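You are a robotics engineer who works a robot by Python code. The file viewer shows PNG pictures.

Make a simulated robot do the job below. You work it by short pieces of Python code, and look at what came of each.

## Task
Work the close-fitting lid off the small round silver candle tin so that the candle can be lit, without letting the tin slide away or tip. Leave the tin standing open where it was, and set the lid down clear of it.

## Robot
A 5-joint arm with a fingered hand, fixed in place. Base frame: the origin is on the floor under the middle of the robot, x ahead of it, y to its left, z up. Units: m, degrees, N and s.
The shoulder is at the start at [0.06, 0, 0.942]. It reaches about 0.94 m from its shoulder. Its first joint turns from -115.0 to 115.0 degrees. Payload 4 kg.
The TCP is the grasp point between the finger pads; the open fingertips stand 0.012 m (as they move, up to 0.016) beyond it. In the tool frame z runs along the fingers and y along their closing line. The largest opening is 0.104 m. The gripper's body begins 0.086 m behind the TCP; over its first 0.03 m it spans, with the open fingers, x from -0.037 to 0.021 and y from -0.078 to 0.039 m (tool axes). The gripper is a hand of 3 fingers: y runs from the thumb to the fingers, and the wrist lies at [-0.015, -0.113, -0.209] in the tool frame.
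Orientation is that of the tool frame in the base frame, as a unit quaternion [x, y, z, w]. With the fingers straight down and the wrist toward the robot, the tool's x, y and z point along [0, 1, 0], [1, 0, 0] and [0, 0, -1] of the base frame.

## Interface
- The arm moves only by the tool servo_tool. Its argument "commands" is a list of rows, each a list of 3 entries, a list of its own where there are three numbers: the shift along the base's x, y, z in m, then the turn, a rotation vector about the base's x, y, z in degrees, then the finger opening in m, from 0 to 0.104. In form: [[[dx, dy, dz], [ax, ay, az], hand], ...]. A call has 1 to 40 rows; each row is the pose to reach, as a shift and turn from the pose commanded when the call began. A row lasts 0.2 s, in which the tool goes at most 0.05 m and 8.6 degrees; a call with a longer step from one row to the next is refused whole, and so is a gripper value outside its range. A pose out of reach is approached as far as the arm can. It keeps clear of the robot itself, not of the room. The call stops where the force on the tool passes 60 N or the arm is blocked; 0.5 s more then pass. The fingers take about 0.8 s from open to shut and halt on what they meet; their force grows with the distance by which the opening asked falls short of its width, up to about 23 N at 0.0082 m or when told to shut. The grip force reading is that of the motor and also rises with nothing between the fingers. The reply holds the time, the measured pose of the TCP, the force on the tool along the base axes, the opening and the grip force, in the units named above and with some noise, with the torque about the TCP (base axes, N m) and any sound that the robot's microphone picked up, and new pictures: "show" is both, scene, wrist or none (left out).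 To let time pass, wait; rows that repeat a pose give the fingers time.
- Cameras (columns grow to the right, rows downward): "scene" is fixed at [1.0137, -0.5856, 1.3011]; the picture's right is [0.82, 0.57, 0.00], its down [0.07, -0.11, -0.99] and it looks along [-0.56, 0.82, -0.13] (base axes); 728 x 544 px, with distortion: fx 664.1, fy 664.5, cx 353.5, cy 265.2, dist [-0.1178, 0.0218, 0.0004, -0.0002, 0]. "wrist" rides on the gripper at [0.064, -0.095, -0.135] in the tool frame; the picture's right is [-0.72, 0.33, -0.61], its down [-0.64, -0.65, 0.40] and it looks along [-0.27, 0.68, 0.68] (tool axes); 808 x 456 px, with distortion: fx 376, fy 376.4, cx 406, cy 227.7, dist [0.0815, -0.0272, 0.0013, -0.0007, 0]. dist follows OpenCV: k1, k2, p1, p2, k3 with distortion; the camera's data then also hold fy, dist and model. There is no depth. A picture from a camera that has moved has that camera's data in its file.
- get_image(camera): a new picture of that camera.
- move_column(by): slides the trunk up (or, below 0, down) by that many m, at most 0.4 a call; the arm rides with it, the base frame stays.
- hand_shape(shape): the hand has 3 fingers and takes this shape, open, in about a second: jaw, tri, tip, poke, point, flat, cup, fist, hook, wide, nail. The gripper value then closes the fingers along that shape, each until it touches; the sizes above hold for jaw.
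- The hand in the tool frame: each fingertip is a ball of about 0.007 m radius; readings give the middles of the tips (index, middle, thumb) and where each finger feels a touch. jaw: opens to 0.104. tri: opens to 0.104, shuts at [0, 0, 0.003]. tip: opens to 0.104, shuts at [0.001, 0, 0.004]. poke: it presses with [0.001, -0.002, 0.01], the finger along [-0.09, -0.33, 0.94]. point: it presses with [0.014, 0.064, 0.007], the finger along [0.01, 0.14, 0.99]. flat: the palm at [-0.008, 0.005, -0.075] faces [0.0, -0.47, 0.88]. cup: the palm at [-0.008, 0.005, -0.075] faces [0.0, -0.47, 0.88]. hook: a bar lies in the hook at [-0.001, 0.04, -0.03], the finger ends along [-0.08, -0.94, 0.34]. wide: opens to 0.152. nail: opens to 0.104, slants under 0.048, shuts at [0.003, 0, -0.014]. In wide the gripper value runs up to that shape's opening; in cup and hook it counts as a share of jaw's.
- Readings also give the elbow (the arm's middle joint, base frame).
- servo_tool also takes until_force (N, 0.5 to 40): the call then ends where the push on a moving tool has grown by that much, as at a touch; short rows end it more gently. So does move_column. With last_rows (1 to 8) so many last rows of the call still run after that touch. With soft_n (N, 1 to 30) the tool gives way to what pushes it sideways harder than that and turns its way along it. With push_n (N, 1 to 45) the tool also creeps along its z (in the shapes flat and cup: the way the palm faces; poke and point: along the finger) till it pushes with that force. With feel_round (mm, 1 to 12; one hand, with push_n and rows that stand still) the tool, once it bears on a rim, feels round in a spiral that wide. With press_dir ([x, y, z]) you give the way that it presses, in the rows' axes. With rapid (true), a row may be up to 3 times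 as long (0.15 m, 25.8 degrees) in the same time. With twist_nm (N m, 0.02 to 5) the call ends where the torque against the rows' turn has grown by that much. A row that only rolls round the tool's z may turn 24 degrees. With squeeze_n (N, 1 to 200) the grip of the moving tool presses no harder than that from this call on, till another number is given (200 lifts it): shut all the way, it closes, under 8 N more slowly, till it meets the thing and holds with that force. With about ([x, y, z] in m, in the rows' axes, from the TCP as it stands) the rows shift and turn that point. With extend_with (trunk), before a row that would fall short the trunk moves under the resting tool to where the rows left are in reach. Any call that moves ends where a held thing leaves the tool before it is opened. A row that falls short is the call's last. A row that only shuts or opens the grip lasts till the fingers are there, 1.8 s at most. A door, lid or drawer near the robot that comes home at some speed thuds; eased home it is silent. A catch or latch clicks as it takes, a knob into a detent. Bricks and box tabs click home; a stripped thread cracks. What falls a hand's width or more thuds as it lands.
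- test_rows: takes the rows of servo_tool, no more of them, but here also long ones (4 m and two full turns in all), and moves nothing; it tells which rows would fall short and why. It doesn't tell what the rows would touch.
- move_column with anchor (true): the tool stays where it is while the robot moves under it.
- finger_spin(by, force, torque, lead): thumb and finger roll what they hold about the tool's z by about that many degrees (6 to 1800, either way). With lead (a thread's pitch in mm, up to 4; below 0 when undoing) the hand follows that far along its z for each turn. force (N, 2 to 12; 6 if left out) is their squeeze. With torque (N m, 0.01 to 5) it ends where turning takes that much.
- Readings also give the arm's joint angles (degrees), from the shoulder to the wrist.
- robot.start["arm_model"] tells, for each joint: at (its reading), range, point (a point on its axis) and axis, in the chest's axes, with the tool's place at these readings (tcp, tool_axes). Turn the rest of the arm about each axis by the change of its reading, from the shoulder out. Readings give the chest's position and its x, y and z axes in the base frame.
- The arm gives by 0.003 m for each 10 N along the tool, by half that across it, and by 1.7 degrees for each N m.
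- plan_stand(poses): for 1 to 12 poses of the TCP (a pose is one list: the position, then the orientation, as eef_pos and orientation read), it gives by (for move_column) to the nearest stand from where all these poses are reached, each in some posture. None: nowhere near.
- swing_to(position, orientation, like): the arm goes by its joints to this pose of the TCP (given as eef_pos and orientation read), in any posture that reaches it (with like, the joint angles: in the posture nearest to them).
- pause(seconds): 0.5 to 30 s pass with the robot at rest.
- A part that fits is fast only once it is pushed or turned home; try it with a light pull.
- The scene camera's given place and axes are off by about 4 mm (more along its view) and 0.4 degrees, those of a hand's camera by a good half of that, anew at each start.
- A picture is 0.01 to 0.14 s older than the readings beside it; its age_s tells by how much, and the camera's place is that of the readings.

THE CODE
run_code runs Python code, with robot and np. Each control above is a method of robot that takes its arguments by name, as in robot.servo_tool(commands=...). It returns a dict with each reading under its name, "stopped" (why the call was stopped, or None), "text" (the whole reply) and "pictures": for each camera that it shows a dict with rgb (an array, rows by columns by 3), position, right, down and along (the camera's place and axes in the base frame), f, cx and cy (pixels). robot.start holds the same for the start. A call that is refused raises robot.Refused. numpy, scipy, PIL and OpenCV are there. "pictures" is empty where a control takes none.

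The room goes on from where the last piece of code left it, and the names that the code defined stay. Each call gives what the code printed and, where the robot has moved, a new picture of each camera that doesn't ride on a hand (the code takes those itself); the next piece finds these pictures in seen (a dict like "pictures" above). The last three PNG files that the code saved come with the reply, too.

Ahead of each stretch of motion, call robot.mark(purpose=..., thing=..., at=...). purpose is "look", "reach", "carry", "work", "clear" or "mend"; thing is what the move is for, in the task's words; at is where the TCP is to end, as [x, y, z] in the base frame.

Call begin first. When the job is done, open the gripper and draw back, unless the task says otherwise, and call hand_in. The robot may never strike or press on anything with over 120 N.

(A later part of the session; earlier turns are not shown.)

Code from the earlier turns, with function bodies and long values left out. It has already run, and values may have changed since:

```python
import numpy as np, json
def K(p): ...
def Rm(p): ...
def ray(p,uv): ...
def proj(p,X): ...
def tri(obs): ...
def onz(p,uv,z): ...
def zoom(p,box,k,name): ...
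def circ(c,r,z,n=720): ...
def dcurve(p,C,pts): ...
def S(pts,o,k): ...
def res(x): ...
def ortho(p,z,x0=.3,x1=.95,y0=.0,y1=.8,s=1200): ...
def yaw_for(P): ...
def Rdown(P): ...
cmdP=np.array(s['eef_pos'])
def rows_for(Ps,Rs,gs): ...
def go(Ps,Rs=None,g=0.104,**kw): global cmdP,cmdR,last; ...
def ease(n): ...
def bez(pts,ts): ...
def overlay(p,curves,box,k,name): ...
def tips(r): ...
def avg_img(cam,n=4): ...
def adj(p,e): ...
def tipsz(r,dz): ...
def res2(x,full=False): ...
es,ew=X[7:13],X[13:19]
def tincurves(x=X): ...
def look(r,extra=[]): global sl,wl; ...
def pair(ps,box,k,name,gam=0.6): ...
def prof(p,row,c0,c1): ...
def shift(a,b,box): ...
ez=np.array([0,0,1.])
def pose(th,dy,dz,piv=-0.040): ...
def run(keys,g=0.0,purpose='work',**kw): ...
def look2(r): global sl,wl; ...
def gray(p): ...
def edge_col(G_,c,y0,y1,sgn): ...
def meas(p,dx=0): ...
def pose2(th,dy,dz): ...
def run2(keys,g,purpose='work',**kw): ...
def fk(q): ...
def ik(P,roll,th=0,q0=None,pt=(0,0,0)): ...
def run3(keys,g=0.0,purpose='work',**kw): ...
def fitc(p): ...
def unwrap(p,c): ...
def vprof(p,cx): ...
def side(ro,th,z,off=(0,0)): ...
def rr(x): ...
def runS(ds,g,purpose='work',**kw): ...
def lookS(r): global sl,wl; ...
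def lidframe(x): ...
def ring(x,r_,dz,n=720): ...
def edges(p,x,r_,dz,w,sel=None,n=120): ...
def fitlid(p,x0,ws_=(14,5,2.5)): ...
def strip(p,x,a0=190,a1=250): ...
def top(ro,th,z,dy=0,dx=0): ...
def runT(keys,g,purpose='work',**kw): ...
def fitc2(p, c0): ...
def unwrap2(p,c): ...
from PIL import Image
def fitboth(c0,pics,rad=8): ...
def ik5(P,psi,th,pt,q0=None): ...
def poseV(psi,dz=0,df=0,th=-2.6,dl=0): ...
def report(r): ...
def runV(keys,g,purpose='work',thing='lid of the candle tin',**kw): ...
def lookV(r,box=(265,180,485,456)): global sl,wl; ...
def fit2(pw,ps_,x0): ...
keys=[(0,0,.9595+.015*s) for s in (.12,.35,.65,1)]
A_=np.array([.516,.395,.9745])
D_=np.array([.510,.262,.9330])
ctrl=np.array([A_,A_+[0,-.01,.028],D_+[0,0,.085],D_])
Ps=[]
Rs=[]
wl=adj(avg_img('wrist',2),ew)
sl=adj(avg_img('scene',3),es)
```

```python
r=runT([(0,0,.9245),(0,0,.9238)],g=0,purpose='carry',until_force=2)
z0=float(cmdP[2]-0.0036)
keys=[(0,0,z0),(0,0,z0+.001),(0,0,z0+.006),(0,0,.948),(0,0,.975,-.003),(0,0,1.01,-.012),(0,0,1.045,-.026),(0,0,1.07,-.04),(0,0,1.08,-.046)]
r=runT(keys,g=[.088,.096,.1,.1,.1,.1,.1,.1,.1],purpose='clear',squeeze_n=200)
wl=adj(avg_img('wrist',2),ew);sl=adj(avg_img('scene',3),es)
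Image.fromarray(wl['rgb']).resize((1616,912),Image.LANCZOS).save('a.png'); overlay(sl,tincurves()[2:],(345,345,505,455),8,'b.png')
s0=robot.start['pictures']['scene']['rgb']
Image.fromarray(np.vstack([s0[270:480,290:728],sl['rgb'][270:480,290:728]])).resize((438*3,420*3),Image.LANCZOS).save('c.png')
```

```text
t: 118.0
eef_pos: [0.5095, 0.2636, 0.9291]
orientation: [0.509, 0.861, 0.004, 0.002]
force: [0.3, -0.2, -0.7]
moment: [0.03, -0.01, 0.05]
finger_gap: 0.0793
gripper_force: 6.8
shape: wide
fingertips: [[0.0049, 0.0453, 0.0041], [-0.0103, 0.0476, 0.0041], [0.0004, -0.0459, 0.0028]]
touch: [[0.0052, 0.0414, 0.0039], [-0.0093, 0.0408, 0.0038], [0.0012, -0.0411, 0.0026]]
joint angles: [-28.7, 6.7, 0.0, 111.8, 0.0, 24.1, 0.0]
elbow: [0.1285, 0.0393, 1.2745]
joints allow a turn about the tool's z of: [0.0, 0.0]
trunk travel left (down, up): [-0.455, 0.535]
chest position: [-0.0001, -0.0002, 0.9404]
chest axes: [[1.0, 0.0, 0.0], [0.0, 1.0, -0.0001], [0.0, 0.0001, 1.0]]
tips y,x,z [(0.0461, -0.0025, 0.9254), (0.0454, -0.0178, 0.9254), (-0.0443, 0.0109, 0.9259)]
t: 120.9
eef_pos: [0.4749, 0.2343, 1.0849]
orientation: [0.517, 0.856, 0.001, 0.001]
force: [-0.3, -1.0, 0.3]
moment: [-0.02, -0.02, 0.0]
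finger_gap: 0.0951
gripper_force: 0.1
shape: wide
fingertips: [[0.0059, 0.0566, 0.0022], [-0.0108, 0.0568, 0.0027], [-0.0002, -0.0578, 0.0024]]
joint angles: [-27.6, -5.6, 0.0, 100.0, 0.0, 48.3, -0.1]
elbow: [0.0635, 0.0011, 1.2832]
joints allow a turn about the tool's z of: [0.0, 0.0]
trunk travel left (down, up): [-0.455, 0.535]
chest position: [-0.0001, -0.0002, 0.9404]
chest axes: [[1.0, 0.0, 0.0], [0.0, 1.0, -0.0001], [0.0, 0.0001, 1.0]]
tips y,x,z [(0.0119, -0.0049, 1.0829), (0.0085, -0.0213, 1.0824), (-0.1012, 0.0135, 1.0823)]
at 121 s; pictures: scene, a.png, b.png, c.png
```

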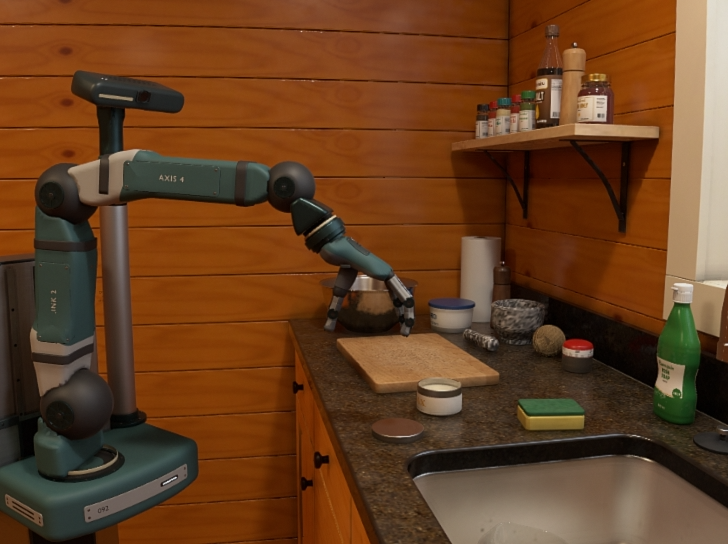

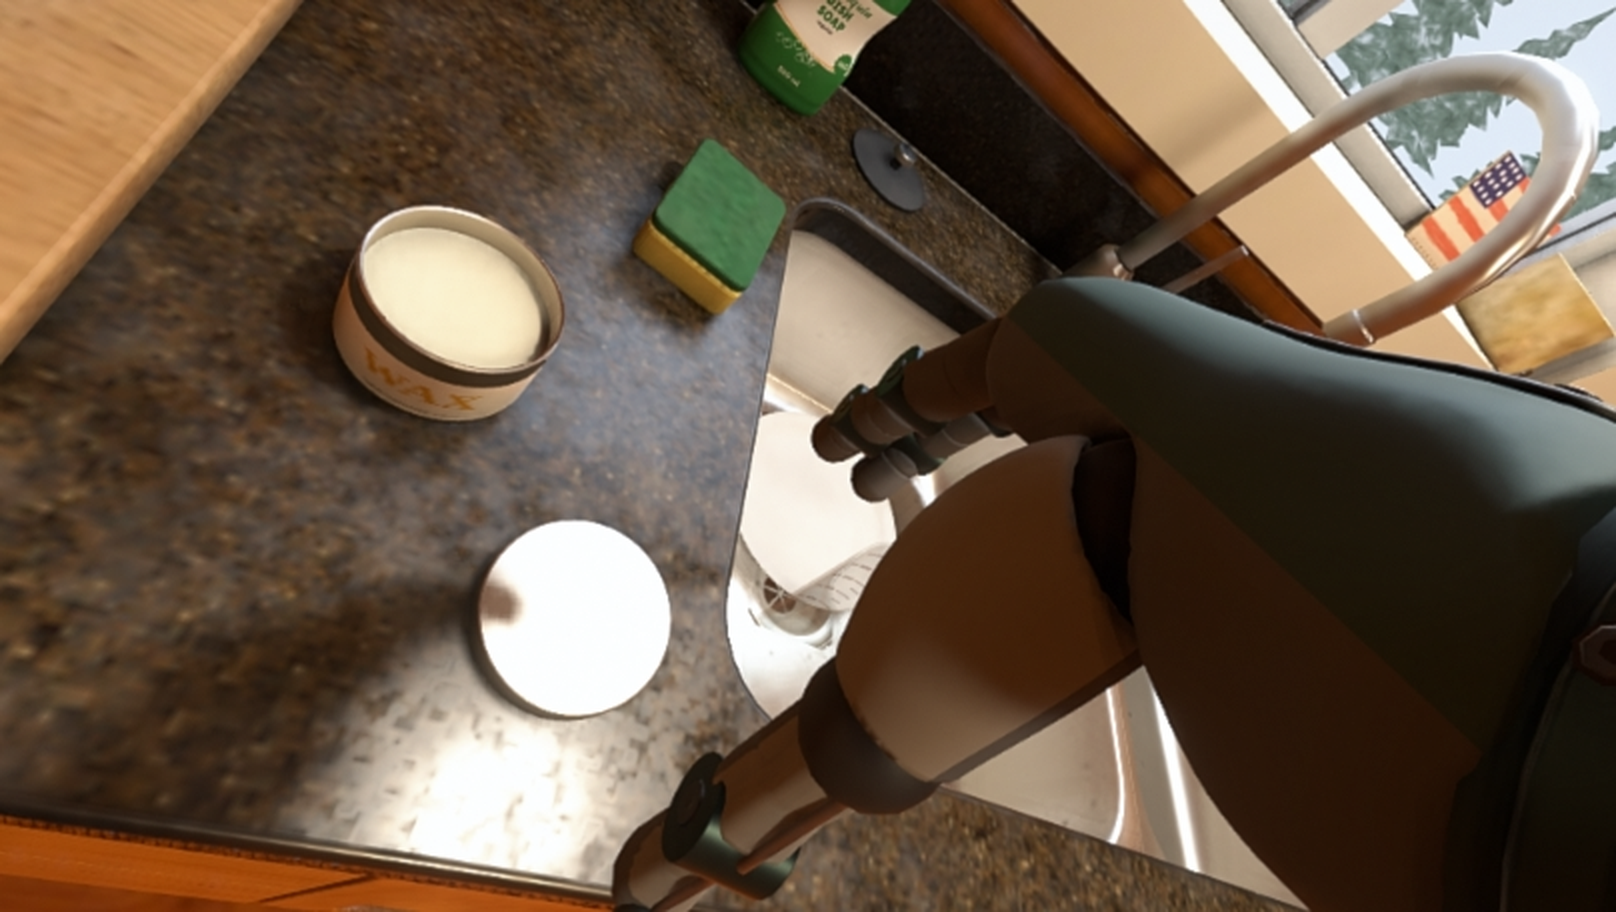

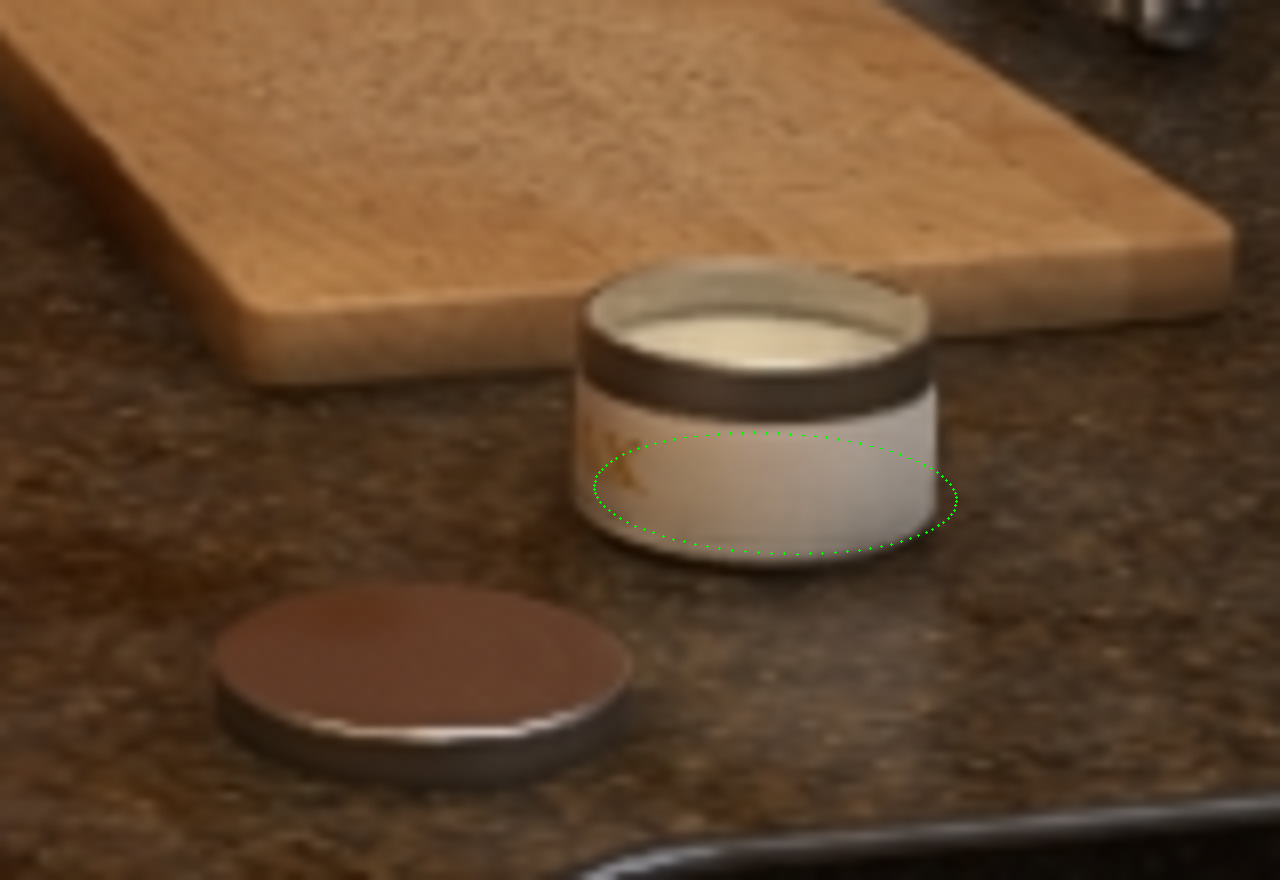

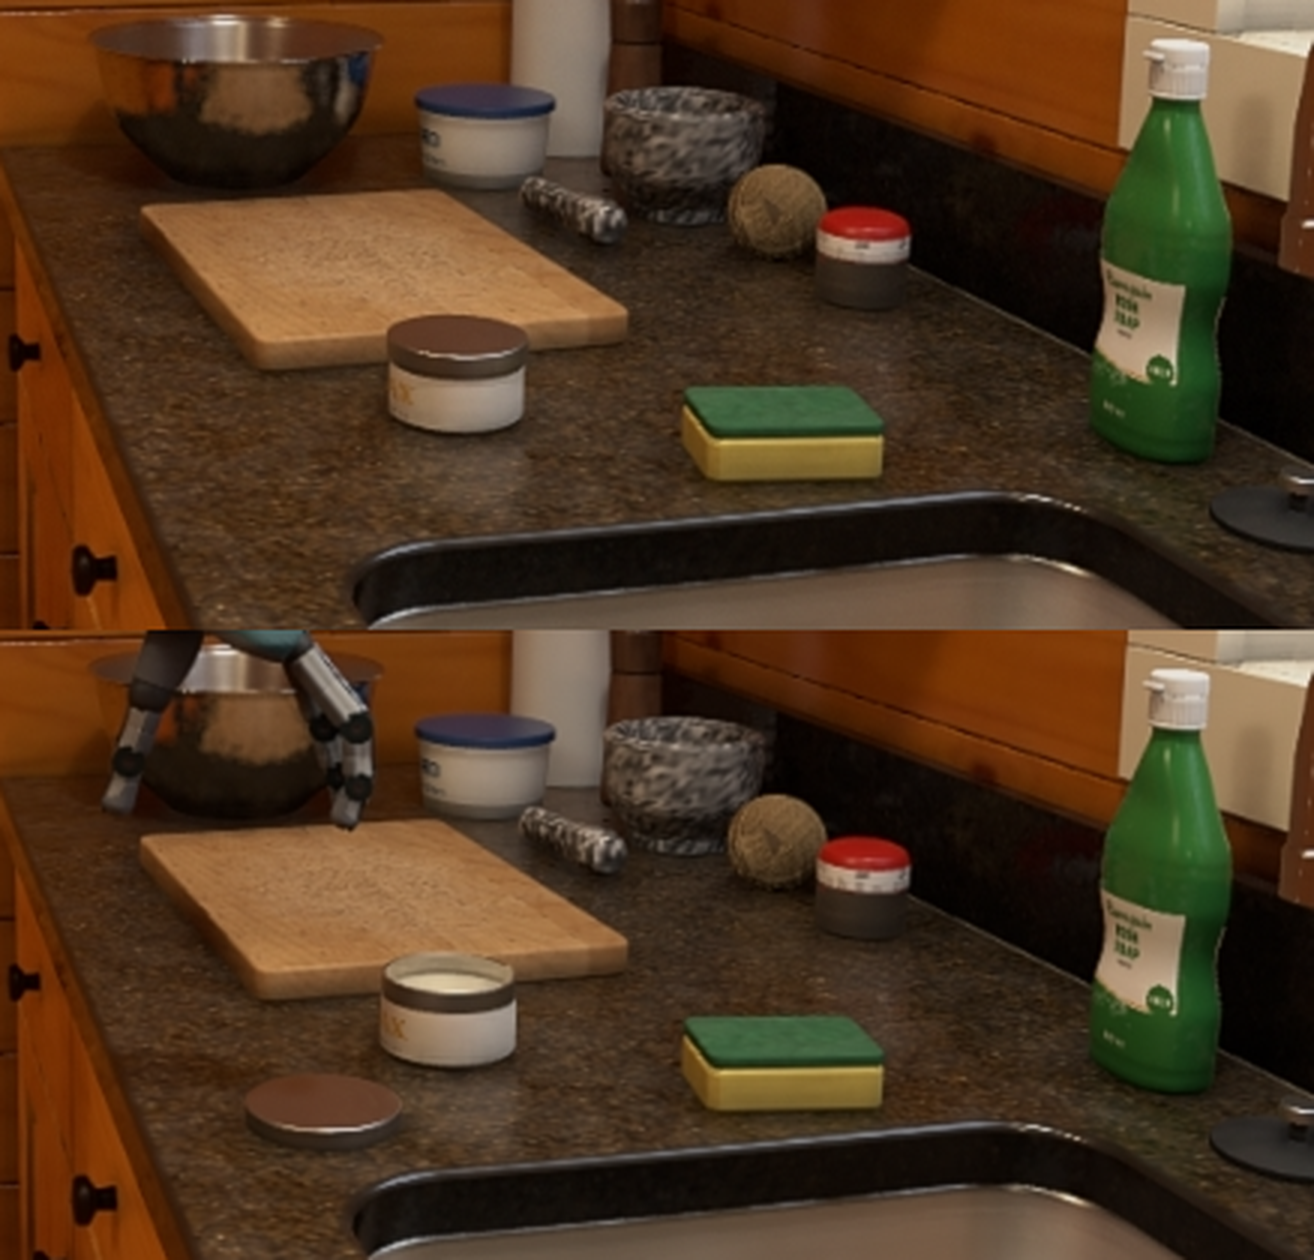

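Request:
hand_in()

```text
Handed in.
```

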